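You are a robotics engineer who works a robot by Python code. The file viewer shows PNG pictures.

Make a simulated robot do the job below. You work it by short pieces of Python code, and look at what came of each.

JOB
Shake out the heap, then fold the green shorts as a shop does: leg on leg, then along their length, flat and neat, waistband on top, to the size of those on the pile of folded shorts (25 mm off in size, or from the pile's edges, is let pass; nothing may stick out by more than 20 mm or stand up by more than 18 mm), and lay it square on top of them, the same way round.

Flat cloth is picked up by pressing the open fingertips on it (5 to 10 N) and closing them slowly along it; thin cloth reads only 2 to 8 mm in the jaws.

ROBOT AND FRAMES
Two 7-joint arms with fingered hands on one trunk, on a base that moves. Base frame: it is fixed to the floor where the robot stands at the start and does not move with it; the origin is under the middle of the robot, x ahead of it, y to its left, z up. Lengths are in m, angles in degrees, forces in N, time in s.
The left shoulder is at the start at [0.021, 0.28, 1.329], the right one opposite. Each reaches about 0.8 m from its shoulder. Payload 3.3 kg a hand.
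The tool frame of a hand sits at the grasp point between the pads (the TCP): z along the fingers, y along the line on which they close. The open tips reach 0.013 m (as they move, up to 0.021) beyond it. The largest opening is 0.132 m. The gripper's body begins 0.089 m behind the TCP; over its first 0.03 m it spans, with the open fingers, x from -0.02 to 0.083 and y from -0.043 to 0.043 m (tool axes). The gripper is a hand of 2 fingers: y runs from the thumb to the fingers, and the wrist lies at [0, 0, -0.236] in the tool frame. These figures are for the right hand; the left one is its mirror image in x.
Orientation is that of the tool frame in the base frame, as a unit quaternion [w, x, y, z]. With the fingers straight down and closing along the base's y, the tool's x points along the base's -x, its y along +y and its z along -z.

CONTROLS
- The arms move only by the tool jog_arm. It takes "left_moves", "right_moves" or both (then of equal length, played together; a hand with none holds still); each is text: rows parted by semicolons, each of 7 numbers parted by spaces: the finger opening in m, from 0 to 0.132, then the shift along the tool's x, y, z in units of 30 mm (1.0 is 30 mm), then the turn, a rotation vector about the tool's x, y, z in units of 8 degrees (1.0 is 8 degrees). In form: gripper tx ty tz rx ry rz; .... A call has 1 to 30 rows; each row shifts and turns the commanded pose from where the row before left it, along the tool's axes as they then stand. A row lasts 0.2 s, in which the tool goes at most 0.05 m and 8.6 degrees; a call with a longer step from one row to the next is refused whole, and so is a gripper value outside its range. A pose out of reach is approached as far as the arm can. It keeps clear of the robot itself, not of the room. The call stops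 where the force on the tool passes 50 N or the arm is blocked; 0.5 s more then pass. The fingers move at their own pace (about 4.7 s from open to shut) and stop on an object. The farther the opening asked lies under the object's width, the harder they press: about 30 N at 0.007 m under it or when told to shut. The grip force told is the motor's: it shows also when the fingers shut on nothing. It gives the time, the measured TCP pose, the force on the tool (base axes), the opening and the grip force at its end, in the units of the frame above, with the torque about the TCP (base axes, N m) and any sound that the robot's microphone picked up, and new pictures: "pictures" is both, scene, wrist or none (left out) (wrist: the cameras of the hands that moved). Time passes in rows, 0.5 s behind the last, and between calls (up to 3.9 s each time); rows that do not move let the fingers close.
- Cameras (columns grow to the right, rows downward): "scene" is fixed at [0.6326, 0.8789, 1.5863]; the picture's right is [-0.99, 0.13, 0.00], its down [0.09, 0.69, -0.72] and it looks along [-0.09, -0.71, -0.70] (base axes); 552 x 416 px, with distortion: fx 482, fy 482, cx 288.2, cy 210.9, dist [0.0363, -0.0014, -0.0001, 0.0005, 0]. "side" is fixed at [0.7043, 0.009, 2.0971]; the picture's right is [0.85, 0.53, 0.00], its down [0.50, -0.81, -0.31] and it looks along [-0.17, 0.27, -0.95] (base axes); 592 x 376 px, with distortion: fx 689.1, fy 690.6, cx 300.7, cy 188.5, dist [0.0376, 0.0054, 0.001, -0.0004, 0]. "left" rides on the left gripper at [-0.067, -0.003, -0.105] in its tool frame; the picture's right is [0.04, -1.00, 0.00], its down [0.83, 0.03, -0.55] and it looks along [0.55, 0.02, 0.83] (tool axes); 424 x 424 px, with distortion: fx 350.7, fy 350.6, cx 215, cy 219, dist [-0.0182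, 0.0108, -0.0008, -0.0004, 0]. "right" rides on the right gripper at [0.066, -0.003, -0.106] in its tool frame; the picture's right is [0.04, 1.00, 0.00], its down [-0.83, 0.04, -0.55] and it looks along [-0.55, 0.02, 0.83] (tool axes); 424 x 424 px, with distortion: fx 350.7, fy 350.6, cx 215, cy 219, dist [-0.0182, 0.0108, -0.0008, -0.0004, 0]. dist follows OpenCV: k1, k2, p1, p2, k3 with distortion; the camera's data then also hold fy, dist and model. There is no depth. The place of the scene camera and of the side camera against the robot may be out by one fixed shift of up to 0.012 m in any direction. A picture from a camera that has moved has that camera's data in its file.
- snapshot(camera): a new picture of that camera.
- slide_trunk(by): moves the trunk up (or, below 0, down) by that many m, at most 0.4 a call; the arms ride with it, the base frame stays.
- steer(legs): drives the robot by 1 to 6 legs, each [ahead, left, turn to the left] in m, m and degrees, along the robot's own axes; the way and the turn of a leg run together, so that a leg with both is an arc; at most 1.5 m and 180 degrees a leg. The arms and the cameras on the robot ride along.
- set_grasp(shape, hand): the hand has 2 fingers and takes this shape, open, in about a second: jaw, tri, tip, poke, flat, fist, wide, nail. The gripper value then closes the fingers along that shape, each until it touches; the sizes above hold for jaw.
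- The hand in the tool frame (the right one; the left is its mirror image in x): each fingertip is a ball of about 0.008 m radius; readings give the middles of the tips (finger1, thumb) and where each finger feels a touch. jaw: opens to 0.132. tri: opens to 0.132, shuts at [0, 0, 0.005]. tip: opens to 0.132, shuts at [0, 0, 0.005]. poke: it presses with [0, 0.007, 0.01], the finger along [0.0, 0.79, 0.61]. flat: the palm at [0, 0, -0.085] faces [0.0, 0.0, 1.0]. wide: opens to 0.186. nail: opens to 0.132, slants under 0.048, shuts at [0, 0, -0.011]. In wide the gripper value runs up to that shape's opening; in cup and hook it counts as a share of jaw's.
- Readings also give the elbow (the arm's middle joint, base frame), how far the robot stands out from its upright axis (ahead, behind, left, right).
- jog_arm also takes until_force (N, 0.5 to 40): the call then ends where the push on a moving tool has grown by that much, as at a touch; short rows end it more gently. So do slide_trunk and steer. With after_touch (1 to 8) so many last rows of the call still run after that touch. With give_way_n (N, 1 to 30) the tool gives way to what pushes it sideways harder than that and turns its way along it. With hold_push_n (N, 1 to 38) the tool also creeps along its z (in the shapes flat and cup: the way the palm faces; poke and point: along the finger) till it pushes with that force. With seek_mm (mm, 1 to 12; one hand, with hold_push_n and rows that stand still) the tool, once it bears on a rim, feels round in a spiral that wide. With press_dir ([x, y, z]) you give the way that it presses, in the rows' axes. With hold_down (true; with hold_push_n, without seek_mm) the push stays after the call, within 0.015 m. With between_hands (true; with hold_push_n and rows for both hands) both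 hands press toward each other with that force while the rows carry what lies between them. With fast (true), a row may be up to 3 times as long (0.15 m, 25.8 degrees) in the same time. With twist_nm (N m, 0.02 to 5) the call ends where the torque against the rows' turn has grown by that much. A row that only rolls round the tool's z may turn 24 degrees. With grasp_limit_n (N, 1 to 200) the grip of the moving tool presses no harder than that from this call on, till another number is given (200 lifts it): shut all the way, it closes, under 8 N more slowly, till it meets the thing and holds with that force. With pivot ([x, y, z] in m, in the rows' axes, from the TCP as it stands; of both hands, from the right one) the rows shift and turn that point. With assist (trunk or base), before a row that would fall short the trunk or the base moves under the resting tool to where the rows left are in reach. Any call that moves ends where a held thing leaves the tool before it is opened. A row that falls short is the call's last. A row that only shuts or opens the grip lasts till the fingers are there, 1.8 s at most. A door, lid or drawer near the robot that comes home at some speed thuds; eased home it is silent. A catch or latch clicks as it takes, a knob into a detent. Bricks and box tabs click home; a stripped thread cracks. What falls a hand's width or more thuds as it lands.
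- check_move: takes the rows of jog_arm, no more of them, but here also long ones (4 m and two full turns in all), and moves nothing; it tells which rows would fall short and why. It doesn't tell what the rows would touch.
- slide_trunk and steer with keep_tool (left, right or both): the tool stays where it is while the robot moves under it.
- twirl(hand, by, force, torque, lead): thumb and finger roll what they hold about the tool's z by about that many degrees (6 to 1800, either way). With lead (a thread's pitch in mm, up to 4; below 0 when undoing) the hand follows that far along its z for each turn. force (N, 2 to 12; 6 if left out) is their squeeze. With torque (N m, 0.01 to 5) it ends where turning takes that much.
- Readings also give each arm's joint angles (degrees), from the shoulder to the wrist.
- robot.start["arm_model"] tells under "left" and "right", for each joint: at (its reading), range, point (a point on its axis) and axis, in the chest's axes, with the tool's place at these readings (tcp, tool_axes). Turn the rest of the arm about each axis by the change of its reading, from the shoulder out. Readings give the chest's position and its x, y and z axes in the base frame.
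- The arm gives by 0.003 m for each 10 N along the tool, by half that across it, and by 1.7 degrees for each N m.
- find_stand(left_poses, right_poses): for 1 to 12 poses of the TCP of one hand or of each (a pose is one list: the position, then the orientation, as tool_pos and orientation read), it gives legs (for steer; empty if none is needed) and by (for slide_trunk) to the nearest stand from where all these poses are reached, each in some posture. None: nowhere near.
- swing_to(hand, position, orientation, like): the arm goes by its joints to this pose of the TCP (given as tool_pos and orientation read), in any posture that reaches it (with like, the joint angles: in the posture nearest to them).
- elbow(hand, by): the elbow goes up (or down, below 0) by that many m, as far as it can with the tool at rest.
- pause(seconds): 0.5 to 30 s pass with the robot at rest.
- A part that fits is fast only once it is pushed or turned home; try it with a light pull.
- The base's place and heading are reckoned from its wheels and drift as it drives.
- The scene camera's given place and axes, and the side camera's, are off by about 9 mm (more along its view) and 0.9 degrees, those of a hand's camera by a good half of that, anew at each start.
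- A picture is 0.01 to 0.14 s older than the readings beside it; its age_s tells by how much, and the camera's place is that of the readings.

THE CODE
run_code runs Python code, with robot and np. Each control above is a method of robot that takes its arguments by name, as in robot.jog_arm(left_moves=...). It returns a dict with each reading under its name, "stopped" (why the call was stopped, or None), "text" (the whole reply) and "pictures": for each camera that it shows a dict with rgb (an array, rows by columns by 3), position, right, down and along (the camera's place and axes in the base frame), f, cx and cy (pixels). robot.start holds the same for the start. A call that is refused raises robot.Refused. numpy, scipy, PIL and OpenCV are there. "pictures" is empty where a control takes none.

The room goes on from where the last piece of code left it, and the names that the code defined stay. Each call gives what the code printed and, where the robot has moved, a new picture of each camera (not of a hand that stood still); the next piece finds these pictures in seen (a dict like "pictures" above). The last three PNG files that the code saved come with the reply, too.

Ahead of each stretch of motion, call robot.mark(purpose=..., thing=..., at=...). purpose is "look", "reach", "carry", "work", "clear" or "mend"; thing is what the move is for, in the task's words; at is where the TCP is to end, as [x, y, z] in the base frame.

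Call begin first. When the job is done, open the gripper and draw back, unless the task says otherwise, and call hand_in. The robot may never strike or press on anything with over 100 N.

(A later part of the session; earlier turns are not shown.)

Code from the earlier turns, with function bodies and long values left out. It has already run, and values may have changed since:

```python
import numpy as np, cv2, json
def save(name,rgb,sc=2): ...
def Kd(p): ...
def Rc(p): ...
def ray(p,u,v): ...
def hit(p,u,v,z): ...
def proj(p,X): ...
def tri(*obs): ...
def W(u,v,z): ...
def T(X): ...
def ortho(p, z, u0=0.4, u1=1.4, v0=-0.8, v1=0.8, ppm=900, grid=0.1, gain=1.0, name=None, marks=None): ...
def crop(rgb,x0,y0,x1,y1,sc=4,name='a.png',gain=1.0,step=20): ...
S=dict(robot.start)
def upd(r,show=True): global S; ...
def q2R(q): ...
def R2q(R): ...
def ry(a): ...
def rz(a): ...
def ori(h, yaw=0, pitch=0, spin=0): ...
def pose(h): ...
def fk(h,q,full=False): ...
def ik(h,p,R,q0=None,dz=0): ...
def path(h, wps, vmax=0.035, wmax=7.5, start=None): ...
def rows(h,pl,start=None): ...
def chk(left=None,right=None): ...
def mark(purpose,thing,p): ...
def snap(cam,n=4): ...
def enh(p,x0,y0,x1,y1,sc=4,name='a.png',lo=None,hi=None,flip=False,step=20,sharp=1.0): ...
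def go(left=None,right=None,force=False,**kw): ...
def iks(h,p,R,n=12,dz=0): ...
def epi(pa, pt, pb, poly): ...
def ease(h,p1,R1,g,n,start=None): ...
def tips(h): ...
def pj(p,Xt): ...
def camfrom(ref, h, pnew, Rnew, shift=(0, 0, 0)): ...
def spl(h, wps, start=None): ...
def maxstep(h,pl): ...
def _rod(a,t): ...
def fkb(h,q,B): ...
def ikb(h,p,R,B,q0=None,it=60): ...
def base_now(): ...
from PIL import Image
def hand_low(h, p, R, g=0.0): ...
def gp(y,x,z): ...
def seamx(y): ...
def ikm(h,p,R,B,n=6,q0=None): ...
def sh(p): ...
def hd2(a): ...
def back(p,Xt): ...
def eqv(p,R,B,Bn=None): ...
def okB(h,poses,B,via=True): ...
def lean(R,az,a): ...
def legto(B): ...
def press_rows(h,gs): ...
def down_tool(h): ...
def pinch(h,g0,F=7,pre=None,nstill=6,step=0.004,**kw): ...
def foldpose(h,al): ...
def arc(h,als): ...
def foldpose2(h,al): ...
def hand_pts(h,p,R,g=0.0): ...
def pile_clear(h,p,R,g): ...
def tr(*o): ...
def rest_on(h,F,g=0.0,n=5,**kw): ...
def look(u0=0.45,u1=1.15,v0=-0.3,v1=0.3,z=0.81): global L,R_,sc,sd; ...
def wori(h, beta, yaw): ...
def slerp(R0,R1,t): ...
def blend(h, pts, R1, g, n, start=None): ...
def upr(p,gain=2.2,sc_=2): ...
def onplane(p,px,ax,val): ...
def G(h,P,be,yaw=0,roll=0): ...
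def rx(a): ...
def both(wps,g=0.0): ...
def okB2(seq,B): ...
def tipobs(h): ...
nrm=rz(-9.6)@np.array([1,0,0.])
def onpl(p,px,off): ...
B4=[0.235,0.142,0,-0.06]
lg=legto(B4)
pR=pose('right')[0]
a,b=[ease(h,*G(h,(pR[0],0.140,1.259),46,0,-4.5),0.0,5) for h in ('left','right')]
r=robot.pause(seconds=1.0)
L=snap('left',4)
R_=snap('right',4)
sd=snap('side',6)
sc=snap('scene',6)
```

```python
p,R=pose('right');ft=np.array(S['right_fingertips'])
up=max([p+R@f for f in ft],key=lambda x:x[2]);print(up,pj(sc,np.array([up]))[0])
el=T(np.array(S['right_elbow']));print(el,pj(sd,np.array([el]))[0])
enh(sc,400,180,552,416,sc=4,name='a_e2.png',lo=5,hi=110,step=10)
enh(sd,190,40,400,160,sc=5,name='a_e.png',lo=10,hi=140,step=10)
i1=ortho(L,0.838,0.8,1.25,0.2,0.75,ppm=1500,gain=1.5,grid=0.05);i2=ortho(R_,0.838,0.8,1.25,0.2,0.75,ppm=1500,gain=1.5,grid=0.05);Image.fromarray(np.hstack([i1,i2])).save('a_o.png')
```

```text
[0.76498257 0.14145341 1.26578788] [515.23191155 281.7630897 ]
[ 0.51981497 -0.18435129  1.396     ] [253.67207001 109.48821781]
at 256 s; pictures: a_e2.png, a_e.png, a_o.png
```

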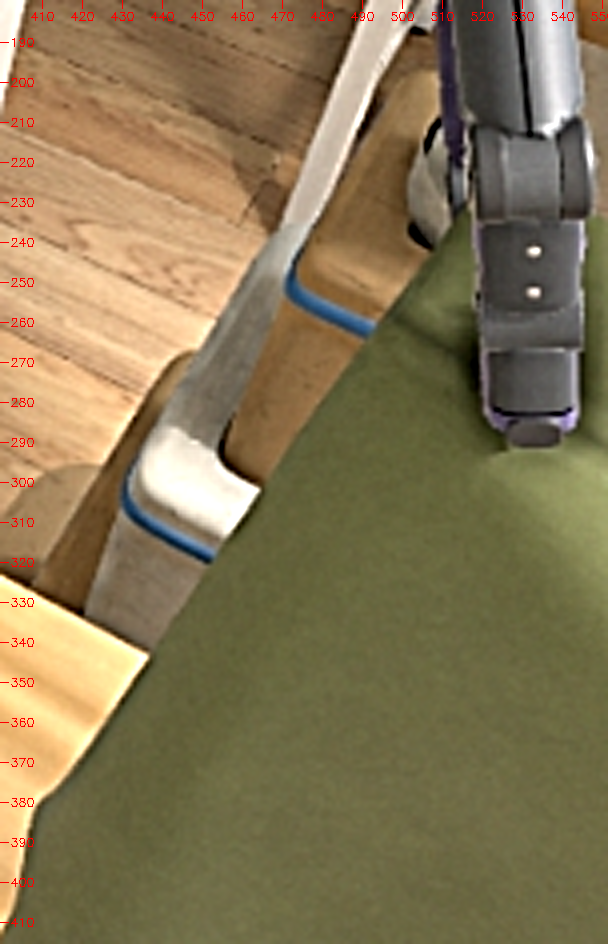

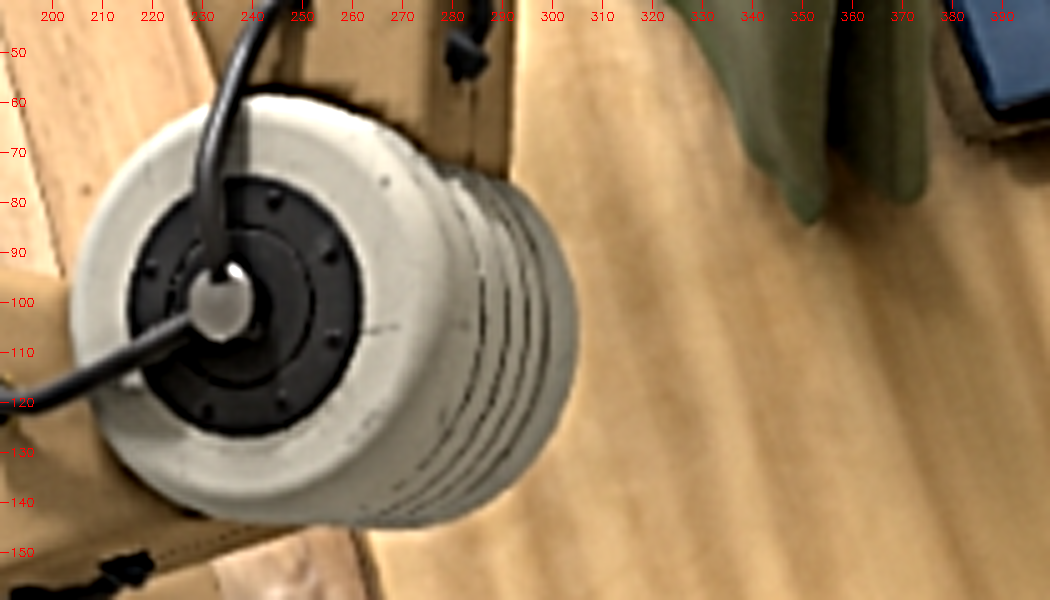

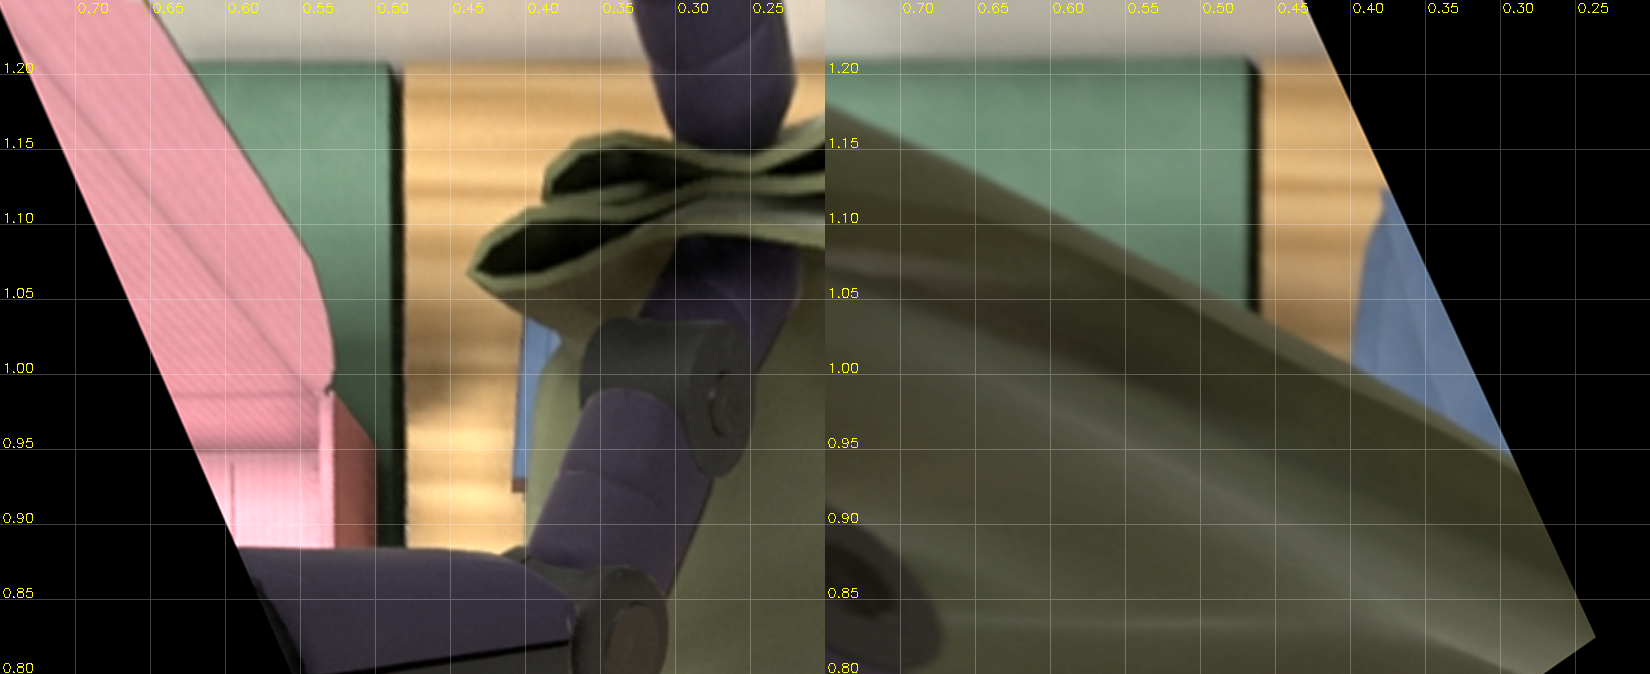

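```python
for o in ((0,0),(-6,4),(-10,4)):
    print(o,tr((sc,409+o[0],381+o[1]),(sd,372,33)))
pR=pose('right')[0]
for px in ((510,237),(490,262),(463,302),(437,342),(409,381),(401,412)):
    print(px,[(onplane(sc,(px[0]-11,px[1]+3),0,u)-pR).round(3) for u in (0.775,0.79)])
# outer edge from the left wrist camera
for px in ((270,266),(300,284),(345,292)):
    print(px,[(onplane(L,px,0,u)-pR).round(3) for u in (0.75,0.77)])
print(S['left_wrist_force'],S['right_wrist_force'])
```

```text
(0, 0) (array([0.7701, 0.0825, 1.0305]), array([0.0099, 0.0099]))
(-6, 4) (array([0.7734, 0.0814, 1.0256]), array([0.0059, 0.0059]))
(-10, 4) (array([0.7745, 0.0793, 1.0257]), array([0.0035, 0.0035]))
(510, 237) [array([ 0.02 , -0.022,  0.052]), array([ 0.035, -0.021,  0.066])]
(490, 262) [array([ 0.02 , -0.028,  0.018]), array([ 0.035, -0.027,  0.033])]
(463, 302) [array([ 0.02 , -0.036, -0.045]), array([ 0.035, -0.034, -0.026])]
(437, 342) [array([ 0.02 , -0.045, -0.124]), array([ 0.035, -0.043, -0.101])]
(409, 381) [array([ 0.02 , -0.059, -0.226]), array([ 0.035, -0.057, -0.199])]
(401, 412) [array([ 0.02 , -0.057, -0.309]), array([ 0.035, -0.054, -0.277])]
(270, 266) [array([-0.005,  0.159, -0.041]), array([ 0.015,  0.164, -0.068])]
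(300, 284) [array([-0.005,  0.171, -0.067]), array([ 0.015,  0.179, -0.099])]
(345, 292) [array([-0.005,  0.183, -0.118]), array([ 0.015,  0.193, -0.162])]
[0.2, -2.6, -0.1] [0.2, -0.3, -1.1]
at 256 s; pictures: none, as the robot has not moved
```

```python
pR=pose('right')[0]
a,b=[ease(h,*G(h,(0.755,0.140,1.259),46,0,5.5),0.0,6) for h in ('left','right')]
print(a[-1][0])
mark('mend','green shorts: make them hang plumb in front of the pile',a[-1][0])
r=go(a,b)
r=robot.pause(seconds=0.8);upd(r,False)
L=snap('left',4); R_=snap('right',4); sd=snap('side',6); sc=snap('scene',6)
enh(sd,230,0,530,160,sc=4,name='a_e.png',lo=10,hi=120,step=10)
enh(sc,400,180,552,416,sc=4,name='a_e2.png',lo=5,hi=110,step=10)
```

```text
[0.74478573 0.27414894 1.28254319]
stopped: None t 258.1
left uvz [0.7449 0.273  1.2821] F [-1.9 -1.8 -0.9] w 0.0151 gf 30.4 q [120.8, 35.1, -79.2, 100.0, -73.0, 2.4, 148.9]
right uvz [0.7549 0.139  1.2593] F [-0.2 -0.6 -0.5] w 0.015 gf 30.0 q [108.8, 20.9, -74.2, 96.4, -64.2, -12.5, -23.4]
at 260 s; pictures: scene, right, left, side, a_e.png, a_e2.png
```

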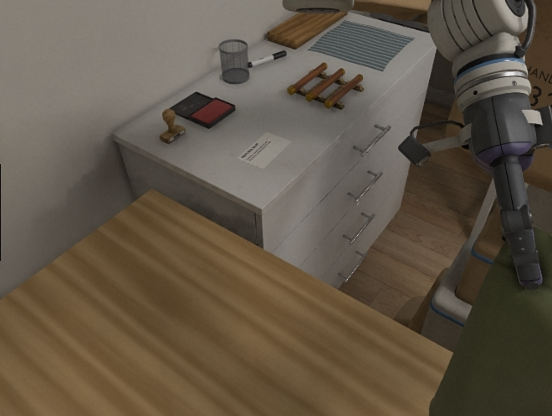

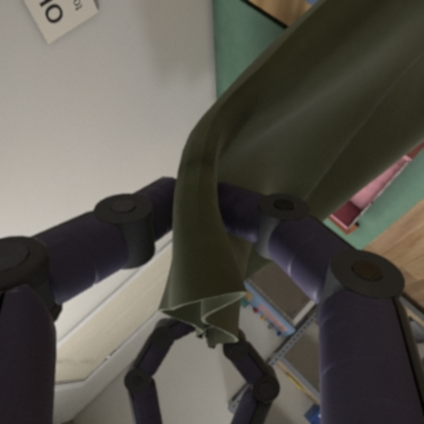

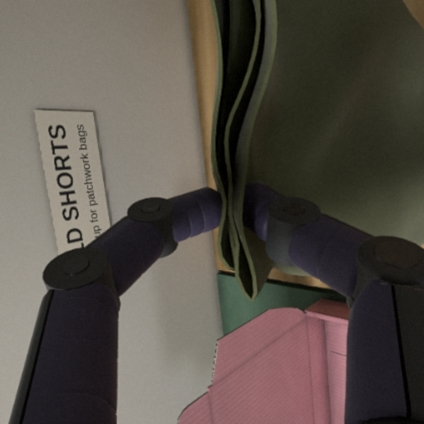

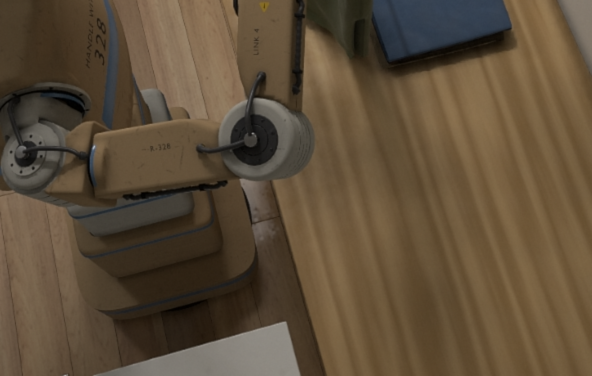

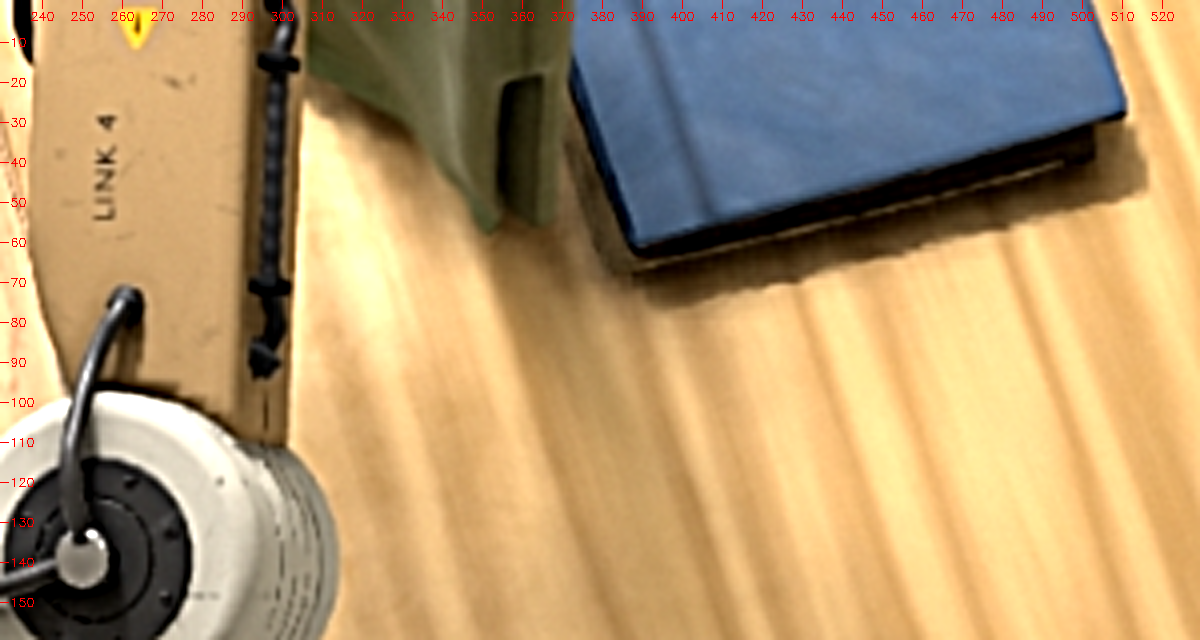

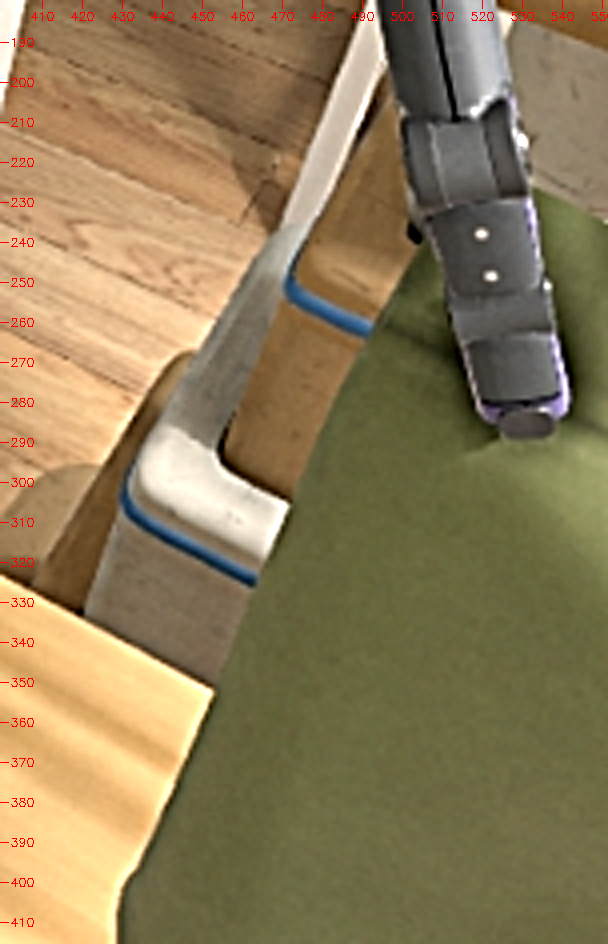

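```python
vR=0.139
wps=[((0.80,vR,1.259),43,-1,5.5,3),((0.865,vR,1.252),37,-3,5.3,4),((0.91,vR,1.228),32,-4,5,4),((0.935,vR,1.203),29,-4,5,4)]
a,b=both(wps);print(a[-1][0],b[-1][0])
mark('carry','green shorts: draw the legs onto the pile',[1.08,vR,1.2])
r=go(a,b)
L=snap('left',4); R_=snap('right',4); sd=snap('side',6)
Image.fromarray(np.hstack([upr(L),upr(R_)])).save('a_w.png')
enh(sd,260,0,560,160,sc=4,name='a_e.png',lo=10,hi=120,step=10)
```

```text
[0.93156359 0.27421894 1.22193622] [0.935 0.139 1.203]
stopped: None t 263.8
left uvz [0.9322 0.2749 1.2223] F [-2.3 -2.  -0.1] w 0.0147 gf 29.9 q [102.6, 25.6, -88.9, 62.3, -38.4, 1.2, 107.2]
right uvz [0.9353 0.1403 1.2033] F [-0.2 -0.3 -0.5] w 0.0149 gf 30.1 q [96.3, 9.0, -88.0, 58.6, -28.7, -15.1, -60.2]
at 264 s; pictures: scene, right, left, side, a_w.png, a_e.png
```

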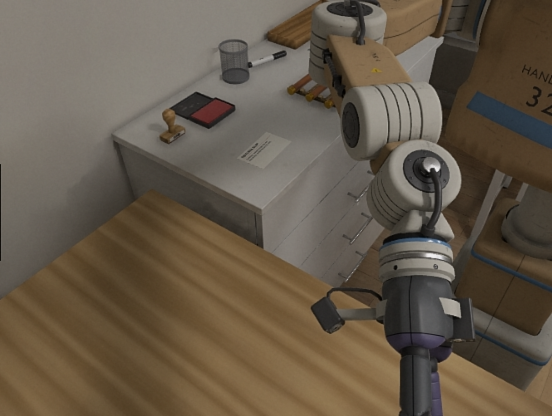

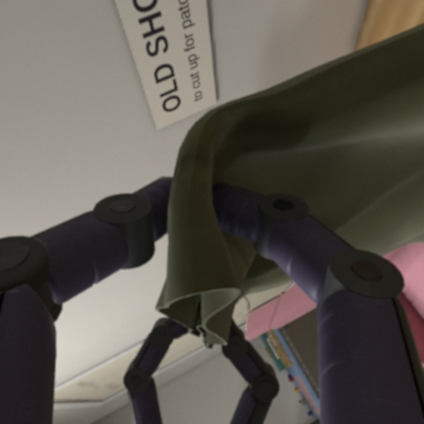

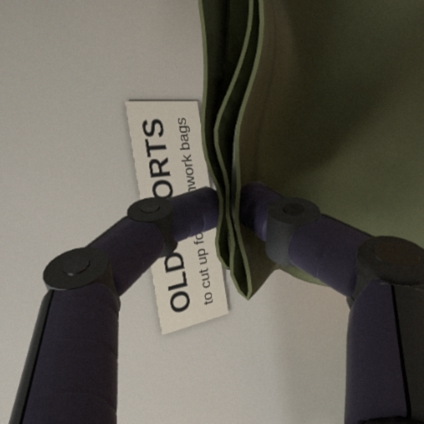

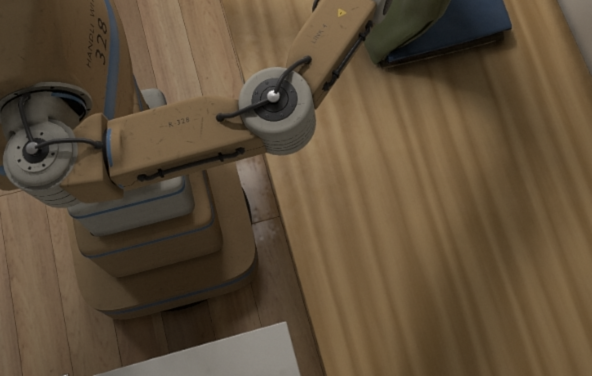

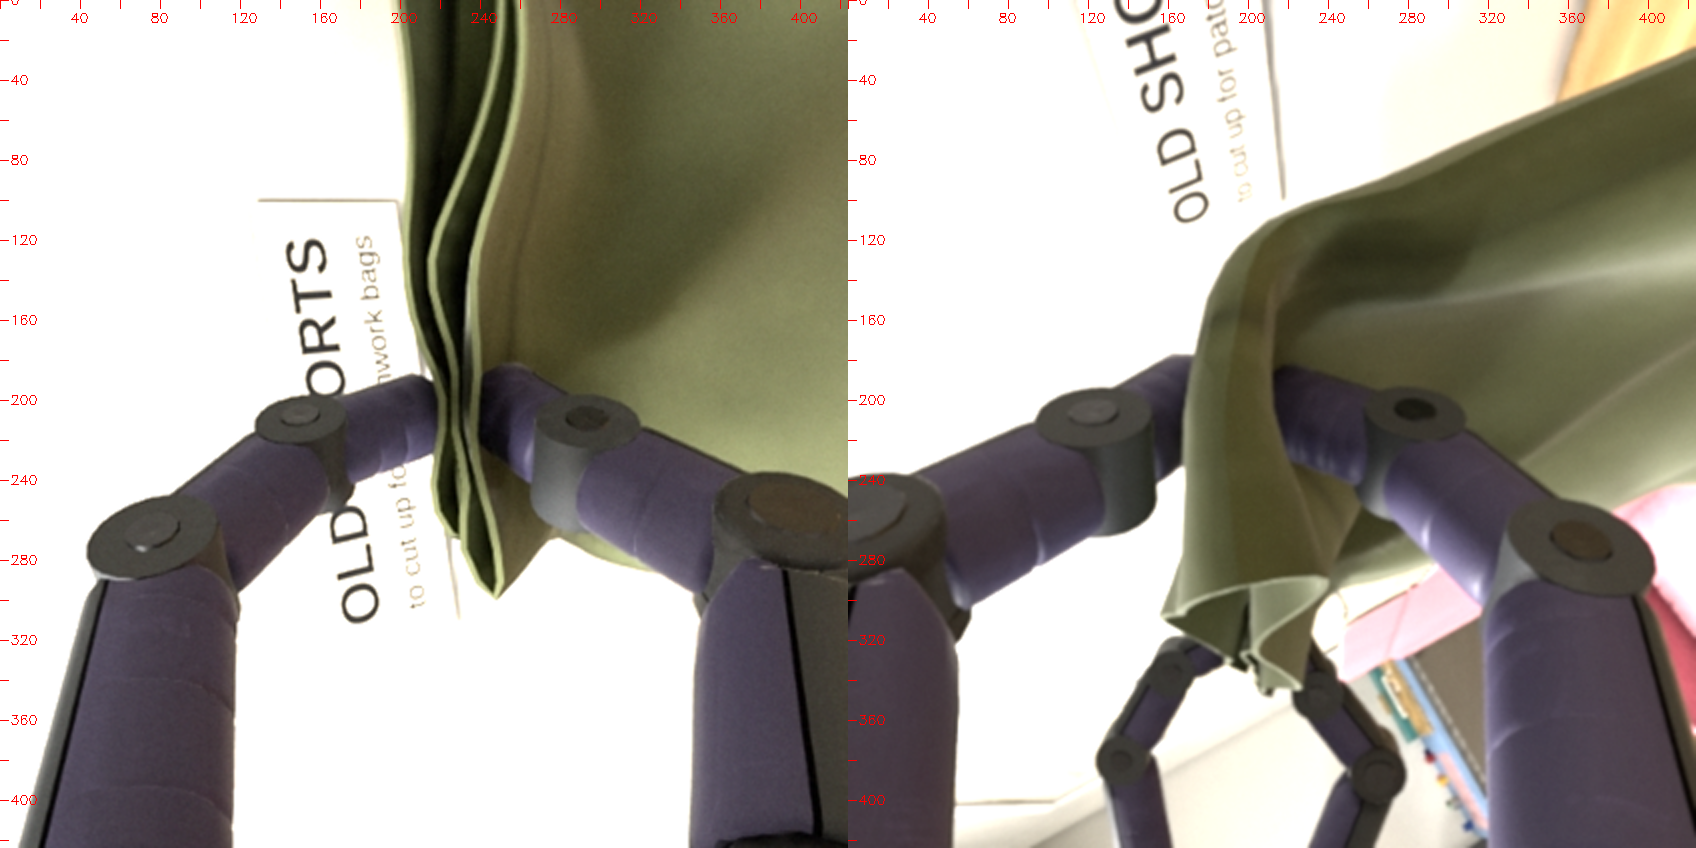

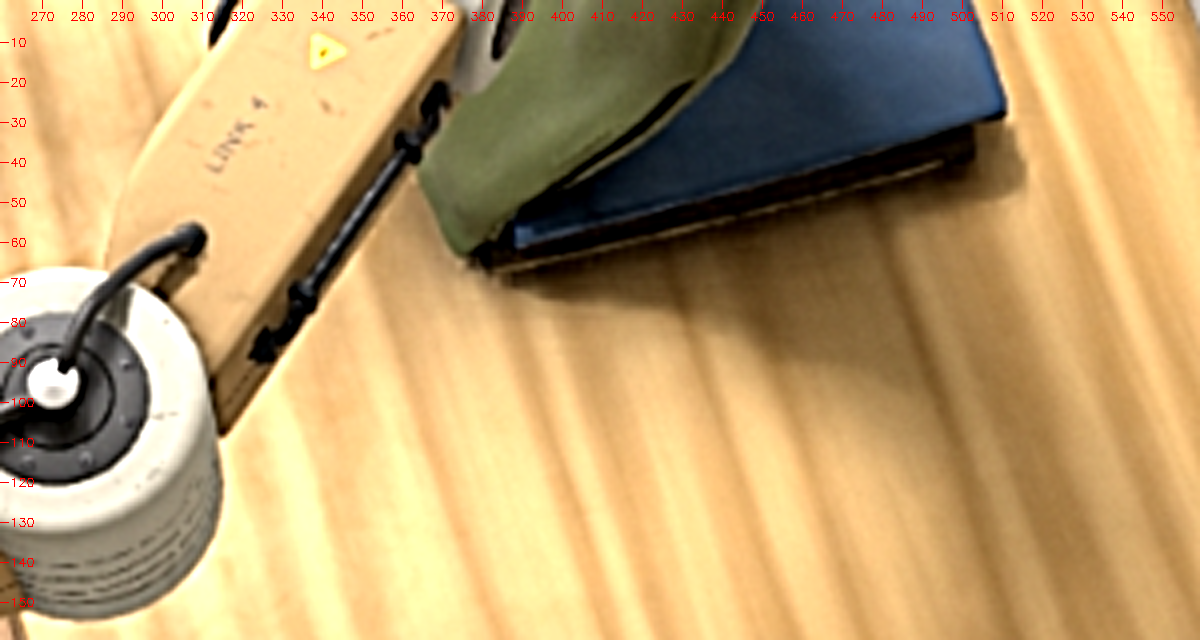

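```python
print('hem inner',[T(hit(sd,375,63,z)).round(3) for z in (0.825,0.84)],'hem',T(hit(sd,363,42,0.83)).round(3))
print('crotch',[T(hit(sd,432,20,z)).round(3) for z in (0.96,0.99,1.02)])
Bn=base_now();print(Bn)
for h in ('left','right'):
    o=[]
    for bx in (0.70,0.72,0.735,0.75):
        q,e1,e2=ikb(h,*G(h,(Bn[0]+bx,vR,1.11),29,-4,5),Bn);o.append((bx,q[3],e1))
    print(h,o)
for u0 in (0.355,0.37,0.385):
    B=[u0,0.139,0,Bn[3]]
    print(u0,okB2([((1.06,vR,1.2),29,-4,5),((1.085,vR,1.11),29,-4,5),((1.0,vR,1.05),35,-3,4),((0.92,vR,0.965),33,-1,2),((0.883,vR,0.878),22,0,0),((0.82,vR,0.885),22,0,0)],B))
```

```text
hem inner [array([0.816, 0.117, 0.825]), array([0.812, 0.11 , 0.84 ])] hem [0.805 0.168 0.83 ]
crotch [array([0.911, 0.108, 0.96 ]), array([0.9  , 0.092, 0.99 ]), array([0.889, 0.076, 1.02 ])]
[np.float64(0.23869827409559616), np.float64(0.13916656905946784), 0.10000000000000142, -0.05700000000000016]
left [(0.7, np.float64(61.0), 0.0), (0.72, np.float64(49.0), 0.1), (0.735, np.float64(38.0), 0.0), (0.75, np.float64(18.0), 0.1)]
right [(0.7, np.float64(52.0), 0.0), (0.72, np.float64(39.0), 0.2), (0.735, np.float64(20.0), 0.1), (0.75, np.float64(12.0), 9.6)]
0.355 ['every row is in reach']
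0.37 ['every row is in reach']
0.385 ['every row is in reach']
at 264 s; pictures: scene, side
```

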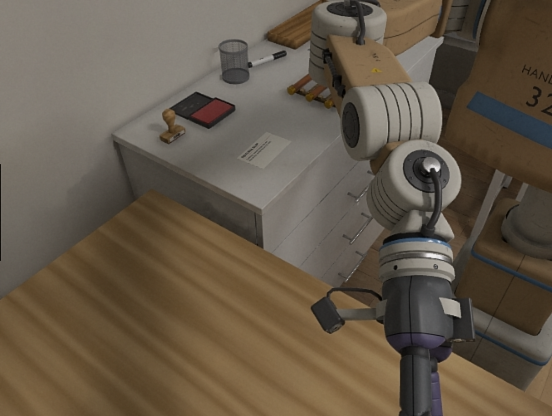

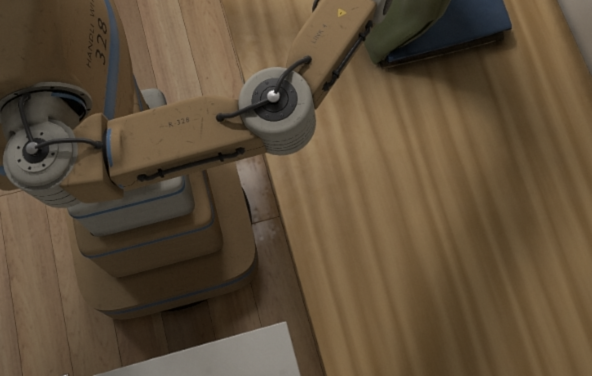

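```python
vR=0.144
a,b=[ease(h,*G(h,(0.938,vR,1.198),29,-6,8),0.0,3) for h in ('left','right')]
mark('carry','green shorts: draw the legs onto the pile',[1.06,vR,1.198])
r=go(a,b)
r=robot.steer(legs=[[0.055,0,0]]);upd(r);print(base_now())
sd=snap('side',8)
enh(sd,300,0,560,130,sc=5,name='a_e.png',lo=10,hi=110,step=10)
```

```text
stopped: None t 265.5
left uvz [0.9393 0.2776 1.2234] F [-2.3 -2.4 -0.4] w 0.0147 gf 29.7 q [104.1, 22.8, -91.0, 55.4, -39.3, 6.7, 102.4]
right uvz [0.9378 0.1439 1.1981] F [-0.2 -0.6 -0.2] w 0.0149 gf 30.9 q [94.3, 8.9, -87.7, 59.2, -25.5, -17.5, -59.3]
stopped: None t 267.1
left uvz [0.9962 0.2775 1.2231] F [-2.7 -2.2 -0.5] w 0.0147 gf 29.9 q [104.2, 22.7, -91.0, 55.2, -39.3, 6.8, 102.3]
right uvz [0.9943 0.1439 1.1973] F [-0.3 -0.7 -0.5] w 0.0149 gf 30.3 q [94.3, 8.8, -87.7, 59.1, -25.5, -17.4, -59.3]
[np.float64(0.2936847593124365), np.float64(0.14269026647811767), -0.09999999999999432, -0.05700000000000016]
at 268 s; pictures: scene, right, left, side, a_e.png
```

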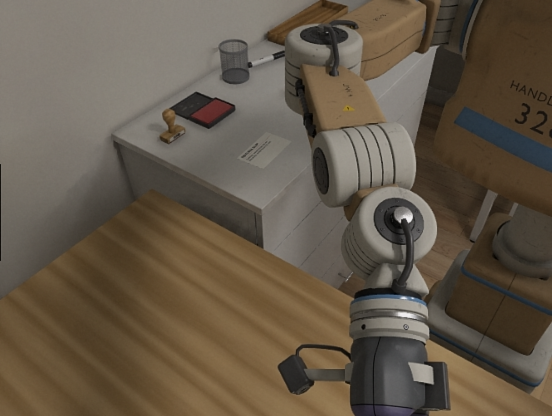

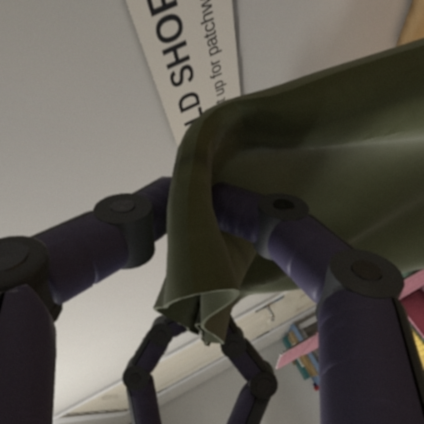

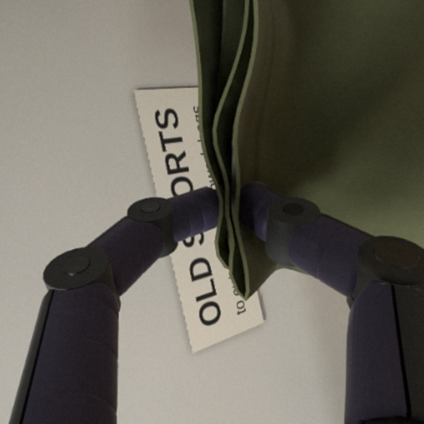

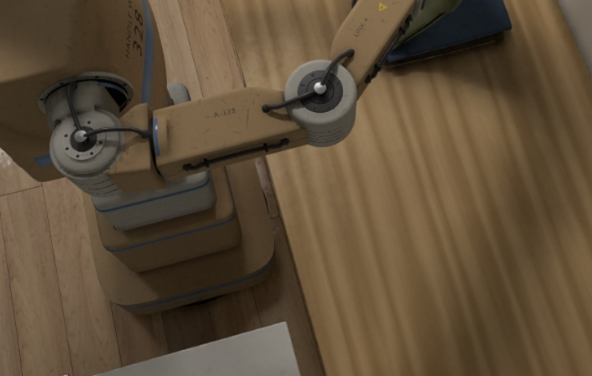

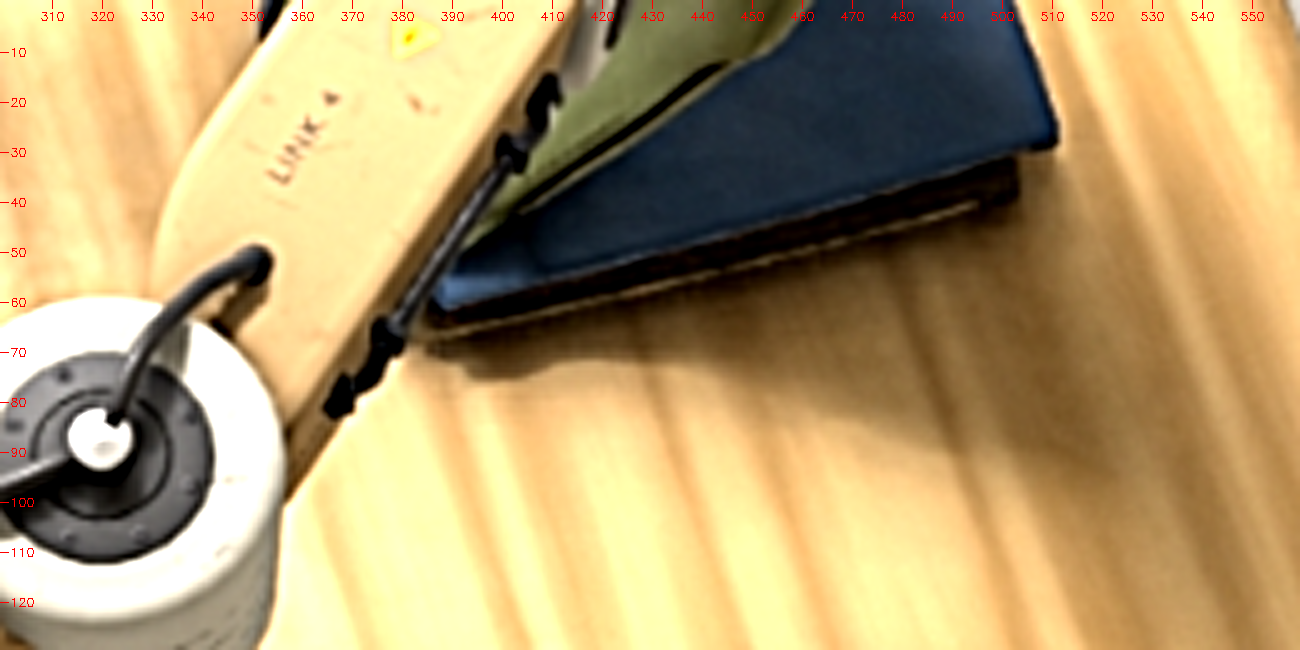

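```python
R2=snap('right',6)
def edge_pts(p):
    a=p['f32'];g=(a[...,1]-a[...,0]>0.5)&(a[...,1]-a[...,2]>6);o=[]
    for x in range(240,424,30):
        ys=np.where(g[:200,x-1:x+2].all(1))[0];o.append((x,ys.min()))
    return o+[(421,np.where(g[:200,420:423].all(1))[0].min())]
for p in (R_,R2):
    e=edge_pts(p);print(e);print([onplane(p,px,1,0.113)[[0,2]].tolist() for px in e])
print([ (px,onplane(sd,px,1,v)) for px in ((446,12),(457,4)) for v in (0.095,0.105)])
print([ (px,onplane(sd,px,1,v)) for px,v in (((430,24),0.115),((415,35),0.12),((402,43),0.122),((393,49),0.122))])
```

```text
Traceback (most recent call last):
  File "code123", line 9, in <module>
    e=edge_pts(p);print(e);print([onplane(p,px,1,0.113)[[0,2]].tolist() for px in e])
  File "code123", line 6, in edge_pts
    ys=np.where(g[:200,x-1:x+2].all(1))[0];o.append((x,ys.min()))
                                                       ~~~~~~^^
ValueError: zero-size array to reduction operation minimum which has no identity
at 268 s; pictures: none, as the robot has not moved
```

```python
def edge_pts(p):
    a=p['f32'].mean(2);o=[]
    for x in list(range(230,424,32))+[421]:
        col=a[:200,x-1:x+2].mean(1);ys=np.where((col<62)&(np.roll(col,-6)<62)&(np.roll(col,-12)<62)&(np.roll(col,-18)<62))[0];o.append((x,int(ys.min()) if len(ys) else -1))
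    return o
for p in (R_,R2):
    e=edge_pts(p);print(e);print([onplane(p,px,1,0.113)[[0,2]].round(3).tolist() for px in e])
print([ (px,onplane(sd,px,1,v).round(3)) for px in ((446,12),(457,4)) for v in (0.095,0.105)])
print([ (px,onplane(sd,px,1,v).round(3)) for px,v in (((430,24),0.115),((415,35),0.12),((402,43),0.122),((393,49),0.122))])
```

```text
[(230, 102), (262, 92), (294, 78), (326, 64), (358, 51), (390, 38), (422, 25), (421, 25)]
[[0.954, 1.186], [0.952, 1.176], [0.952, 1.164], [0.952, 1.151], [0.952, 1.138], [0.951, 1.126], [0.951, 1.112], [0.951, 1.112]]
[(230, 100), (262, 91), (294, 81), (326, 70), (358, 60), (390, 50), (422, 39), (421, 39)]
[[1.008, 1.181], [1.006, 1.171], [1.004, 1.161], [1.003, 1.151], [1.001, 1.14], [0.999, 1.13], [0.997, 1.12], [0.997, 1.12]]
[((446, 12), array([0.926, 0.095, 1.001])), ((446, 12), array([0.933, 0.105, 0.983])), ((457, 4), array([0.943, 0.095, 1.02 ])), ((457, 4), array([0.95 , 0.105, 1.002]))]
[((430, 24), array([0.914, 0.115, 0.935])), ((415, 35), array([0.892, 0.12 , 0.896])), ((402, 43), array([0.869, 0.122, 0.873])), ((393, 49), array([0.852, 0.122, 0.857]))]
at 268 s; pictures: none, as the robot has not moved
```

```python
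from scipy.optimize import minimize
def strip(h,Lg,a,ell=0.432,n=48,beta=29):
    ds=ell/n;th0=np.radians(-beta)
    def shape(th): return np.cumsum(np.cos(th))*ds,h+np.cumsum(np.sin(th))*ds
    def E(th):
        x,z=shape(th);dth=np.diff(np.r_[th0,th]);pen=np.minimum(z,0)
        k=np.ones(n)*Lg**3;k[:6]*=0.3
        e=0.5*(k*dth**2).sum()/ds+z.sum()*ds+a*x[-1]+0.5*3e3*(pen**2).sum()*ds
        gz=(1+3e3*pen)*ds;cz=np.cumsum(gz[::-1])[::-1]
        m=k*dth/ds;g=m-np.r_[m[1:],0]+cz*np.cos(th)*ds-a*np.sin(th)*ds
        return e*1e3,g*1e3
    s=np.arange(n)*ds;th=np.radians(-90-90*np.clip((s-(h-0.08))/0.14,0,1))
    r=minimize(E,th,jac=True,method='L-BFGS-B',options=dict(maxiter=3000));x,z=shape(r.x);N=-(3e3*np.minimum(z,0)).sum()*ds
    return x,z,np.degrees(r.x),N
for Lg in (0.03,0.045,0.06):
    for a_ in (0.03,0.045,0.06):
        x,z,th,N=strip(1.197-0.848,Lg,a_)
        i=np.argmin(abs(z+0.848-1.145));j=int(0.243/0.432*48)-1
        print(Lg,a_,'mu %.2f lean %.1f crotch (%.3f,%.3f) hem %.3f top %.3f'%(a_/N,-90-th[i],0.994+x[j],0.848+z[j],0.994+x[-1],0.994+x[i]))
```

```text
0.03 0.03 mu 0.51 lean 5.3 crotch (0.965,0.956) hem 0.841 top 0.992
0.03 0.045 mu 1.00 lean 7.6 crotch (0.953,0.958) hem 0.824 top 0.990
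0.03 0.06 mu 1.88 lean 9.7 crotch (0.943,0.960) hem 0.810 top 0.988
0.045 0.03 mu 0.51 lean 5.2 crotch (0.968,0.957) hem 0.839 top 0.995
0.045 0.045 mu 0.99 lean 7.6 crotch (0.956,0.959) hem 0.824 top 0.993
0.045 0.06 mu 1.76 lean 9.7 crotch (0.945,0.961) hem 0.810 top 0.991
0.06 0.03 mu 0.48 lean 4.5 crotch (0.971,0.958) hem 0.836 top 1.000
0.06 0.045 mu 0.89 lean 7.0 crotch (0.958,0.960) hem 0.822 top 0.998
0.06 0.06 mu 1.52 lean 9.3 crotch (0.948,0.962) hem 0.809 top 0.996
at 268 s; pictures: none, as the robot has not moved
```

```python
mark('carry','green shorts: draw the legs onto the pile',[1.09,vR,1.198])
r=robot.steer(legs=[[0.093,0,0]]);upd(r);print(base_now())
sd=snap('side',8);R2=snap('right',6)
enh(sd,300,0,560,130,sc=5,name='a_e.png',lo=10,hi=110,step=10)
e=edge_pts(R2);print([onplane(R2,px,1,0.113)[[0,2]].round(3).tolist() for px in e])
```

```text
stopped: None t 269.7
left uvz [1.0859 0.2787 1.2229] F [-2.4 -2.2  0.1] w 0.0147 gf 29.9 q [104.1, 22.7, -91.0, 55.3, -39.3, 6.7, 102.3]
right uvz [1.0844 0.1455 1.1975] F [-0.3 -0.7 -0.4] w 0.0149 gf 29.8 q [94.3, 8.8, -87.7, 59.1, -25.5, -17.4, -59.4]
[np.float64(0.3835171340065889), np.float64(0.14162986239975017), 0.4000000000000057, -0.05700000000000016]
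[[1.098, 1.181], [1.098, 1.17], [1.099, 1.158], [1.1, 1.146], [1.1, 1.134], [1.101, 1.121], [1.101, 1.109], [1.101, 1.109]]
at 271 s; pictures: scene, right, left, side, a_e.png
```

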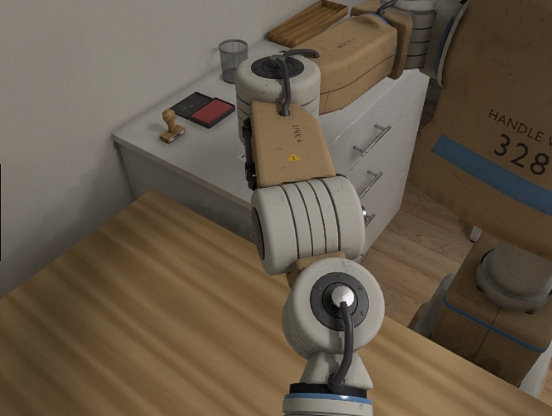

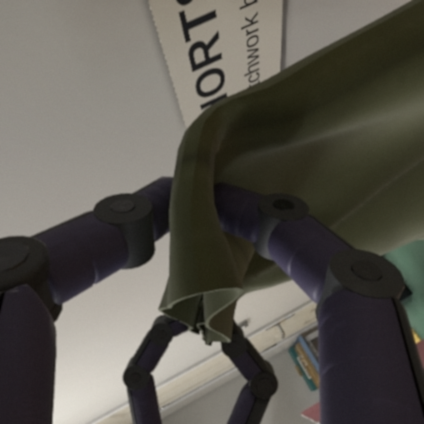

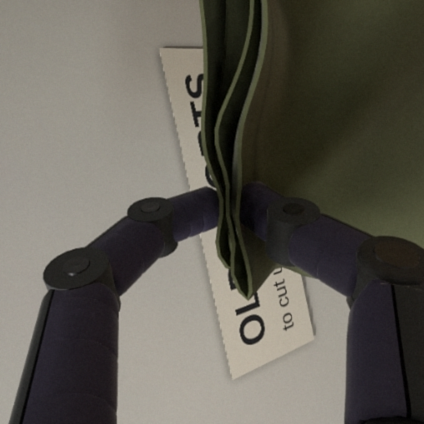

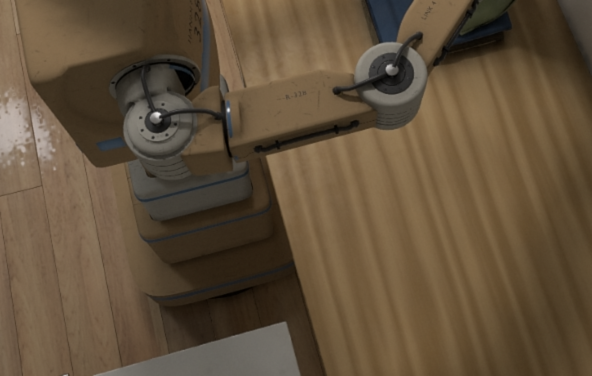

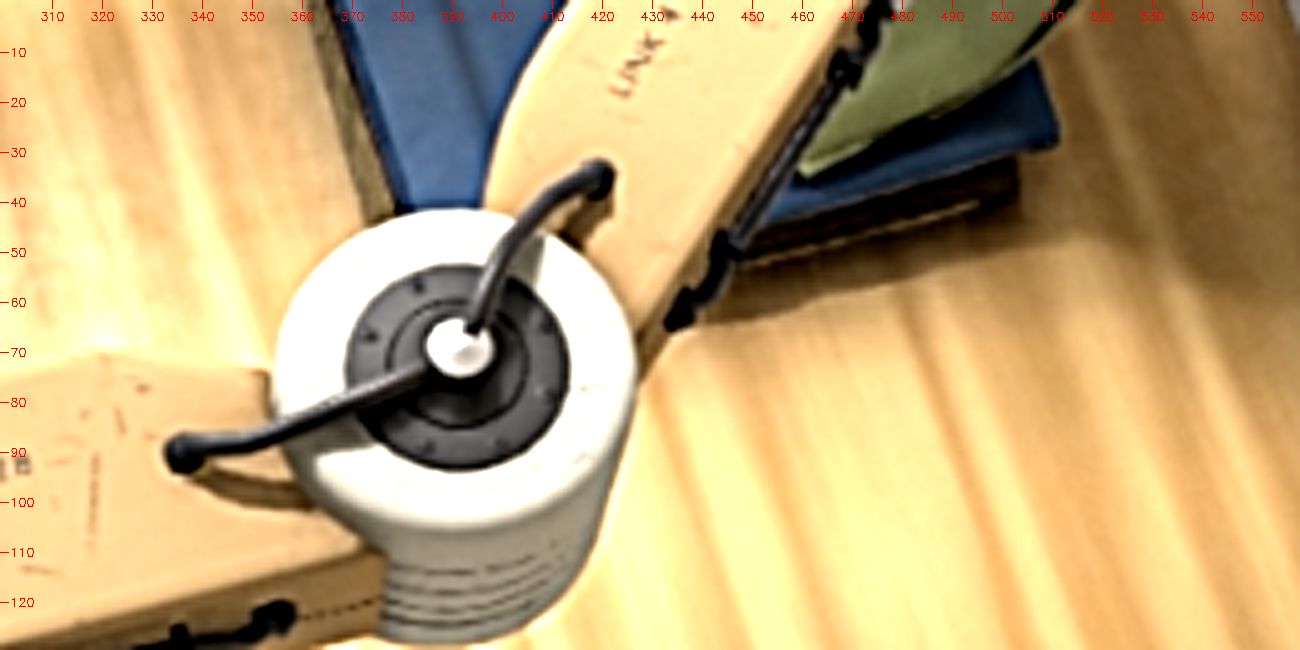

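```python
print('hem',T(hit(sd,460,35,0.848)).round(3))
Bn=base_now();cam=T(np.array(sd['position']))
def segdist(a,b,c,d):
    t=np.linspace(0,1,40)[:,None];P=a+(b-a)*t;Q=c+(d-c)*np.linspace(0,1,200)[:,None]
    return np.sqrt(((P[:,None]-Q[None])**2).sum(-1)).min()
def clear_view(q,X):
    p,R,pts,ax=fkb('right',q,Bn);X=np.array(X)
    return round(min(segdist(pts[1],pts[3],cam,X)-0.045,segdist(pts[3],pts[5],cam,X)-0.042,segdist(pts[3],pts[3],cam,X)-0.062,segdist(pts[5],p,cam,X)-0.05),3)
for u,z in ((0.90,1.275),(0.97,1.235),(1.03,1.18),(1.085,1.11)):
    o=[]
    for q3 in (-140,-120,-90,-60,-35,-10):
        q0=np.array(S['right_joint angles']);q0[2]=q3;q0[6]+=-(q3+88)
        q,e1,e2=ikb('right',*G('right',(u,vR,z),30,-6,8),Bn,q0)
        o.append((int(q[2]),round(fkb('right',q,Bn)[2][3][2],2),clear_view(q,(0.915,0.135,0.85)),int(e1+4*e2)))
    print(u,z,[tuple(map(float,x)) for x in o])
```

```text
hem [0.997 0.121 0.848]
0.9 1.275 [(-119.0, 1.48, 0.024, 0.0), (-102.0, 1.43, 0.01, 0.0), (-76.0, 1.35, 0.007, 0.0), (-53.0, 1.29, 0.009, 0.0), (-54.0, 1.29, 0.009, 0.0), (-6.0, 1.14, 0.079, 35.0)]
0.97 1.235 [(-126.0, 1.44, 0.002, 0.0), (-109.0, 1.39, -0.007, 0.0), (-83.0, 1.32, -0.018, 0.0), (-56.0, 1.25, -0.009, 0.0), (-33.0, 1.18, 0.001, 0.0), (-14.0, 1.14, 0.023, 0.0)]
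1.03 1.18 [(-132.0, 1.39, -0.009, 0.0), (-115.0, 1.35, -0.03, 0.0), (-89.0, 1.29, -0.036, 0.0), (-63.0, 1.22, -0.035, 0.0), (-42.0, 1.17, -0.022, 0.0), (-23.0, 1.13, -0.008, 0.0)]
1.085 1.11 [(-138.0, 1.3, -0.022, 0.0), (-121.0, 1.28, -0.038, 0.0), (-94.0, 1.24, -0.038, 0.0), (-68.0, 1.2, -0.038, 0.0), (-46.0, 1.17, -0.04, 0.0), (-25.0, 1.14, -0.035, 0.0)]
at 271 s; pictures: none, as the robot has not moved
```

```python
vR=0.143
wps=[((1.05,vR,1.235),31,-6,7.5,3),((1.01,vR,1.275),33,-7,7,3),((0.95,vR,1.290),35,-8,6.5,4),((0.90,vR,1.288),36,-8,6.5,4),((0.888,vR,1.286),36,-8,6.5,3)]
a,b=both(wps);print(a[-1][0],b[-1][0])
mark('mend','green shorts: hem slid too far on the pile, set it down anew',wps[-1][0])
r=go(a,b)
r=robot.pause(seconds=1.0);upd(r,False)
L=snap('left',4); R_=snap('right',4); sd=snap('side',8)
Image.fromarray(np.hstack([upr(L),upr(R_)])).save('a_w.png')
enh(sd,300,0,560,130,sc=5,name='a_e.png',lo=10,hi=110,step=10)
```

```text
[0.89486033 0.27728872 1.30995887] [0.888 0.143 1.286]
stopped: None t 275.0
left uvz [0.8935 0.2776 1.3096] F [-2.  -2.1 -0.4] w 0.0145 gf 29.8 q [118.7, 41.0, -76.3, 103.1, -66.6, 1.3, 135.8]
right uvz [0.8865 0.1432 1.2866] F [ 0.  -0.6 -0.5] w 0.0149 gf 30.0 q [114.1, 16.9, -76.1, 106.6, -71.3, -28.3, -6.0]
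at 276 s; pictures: scene, right, left, side, a_w.png, a_e.png
```

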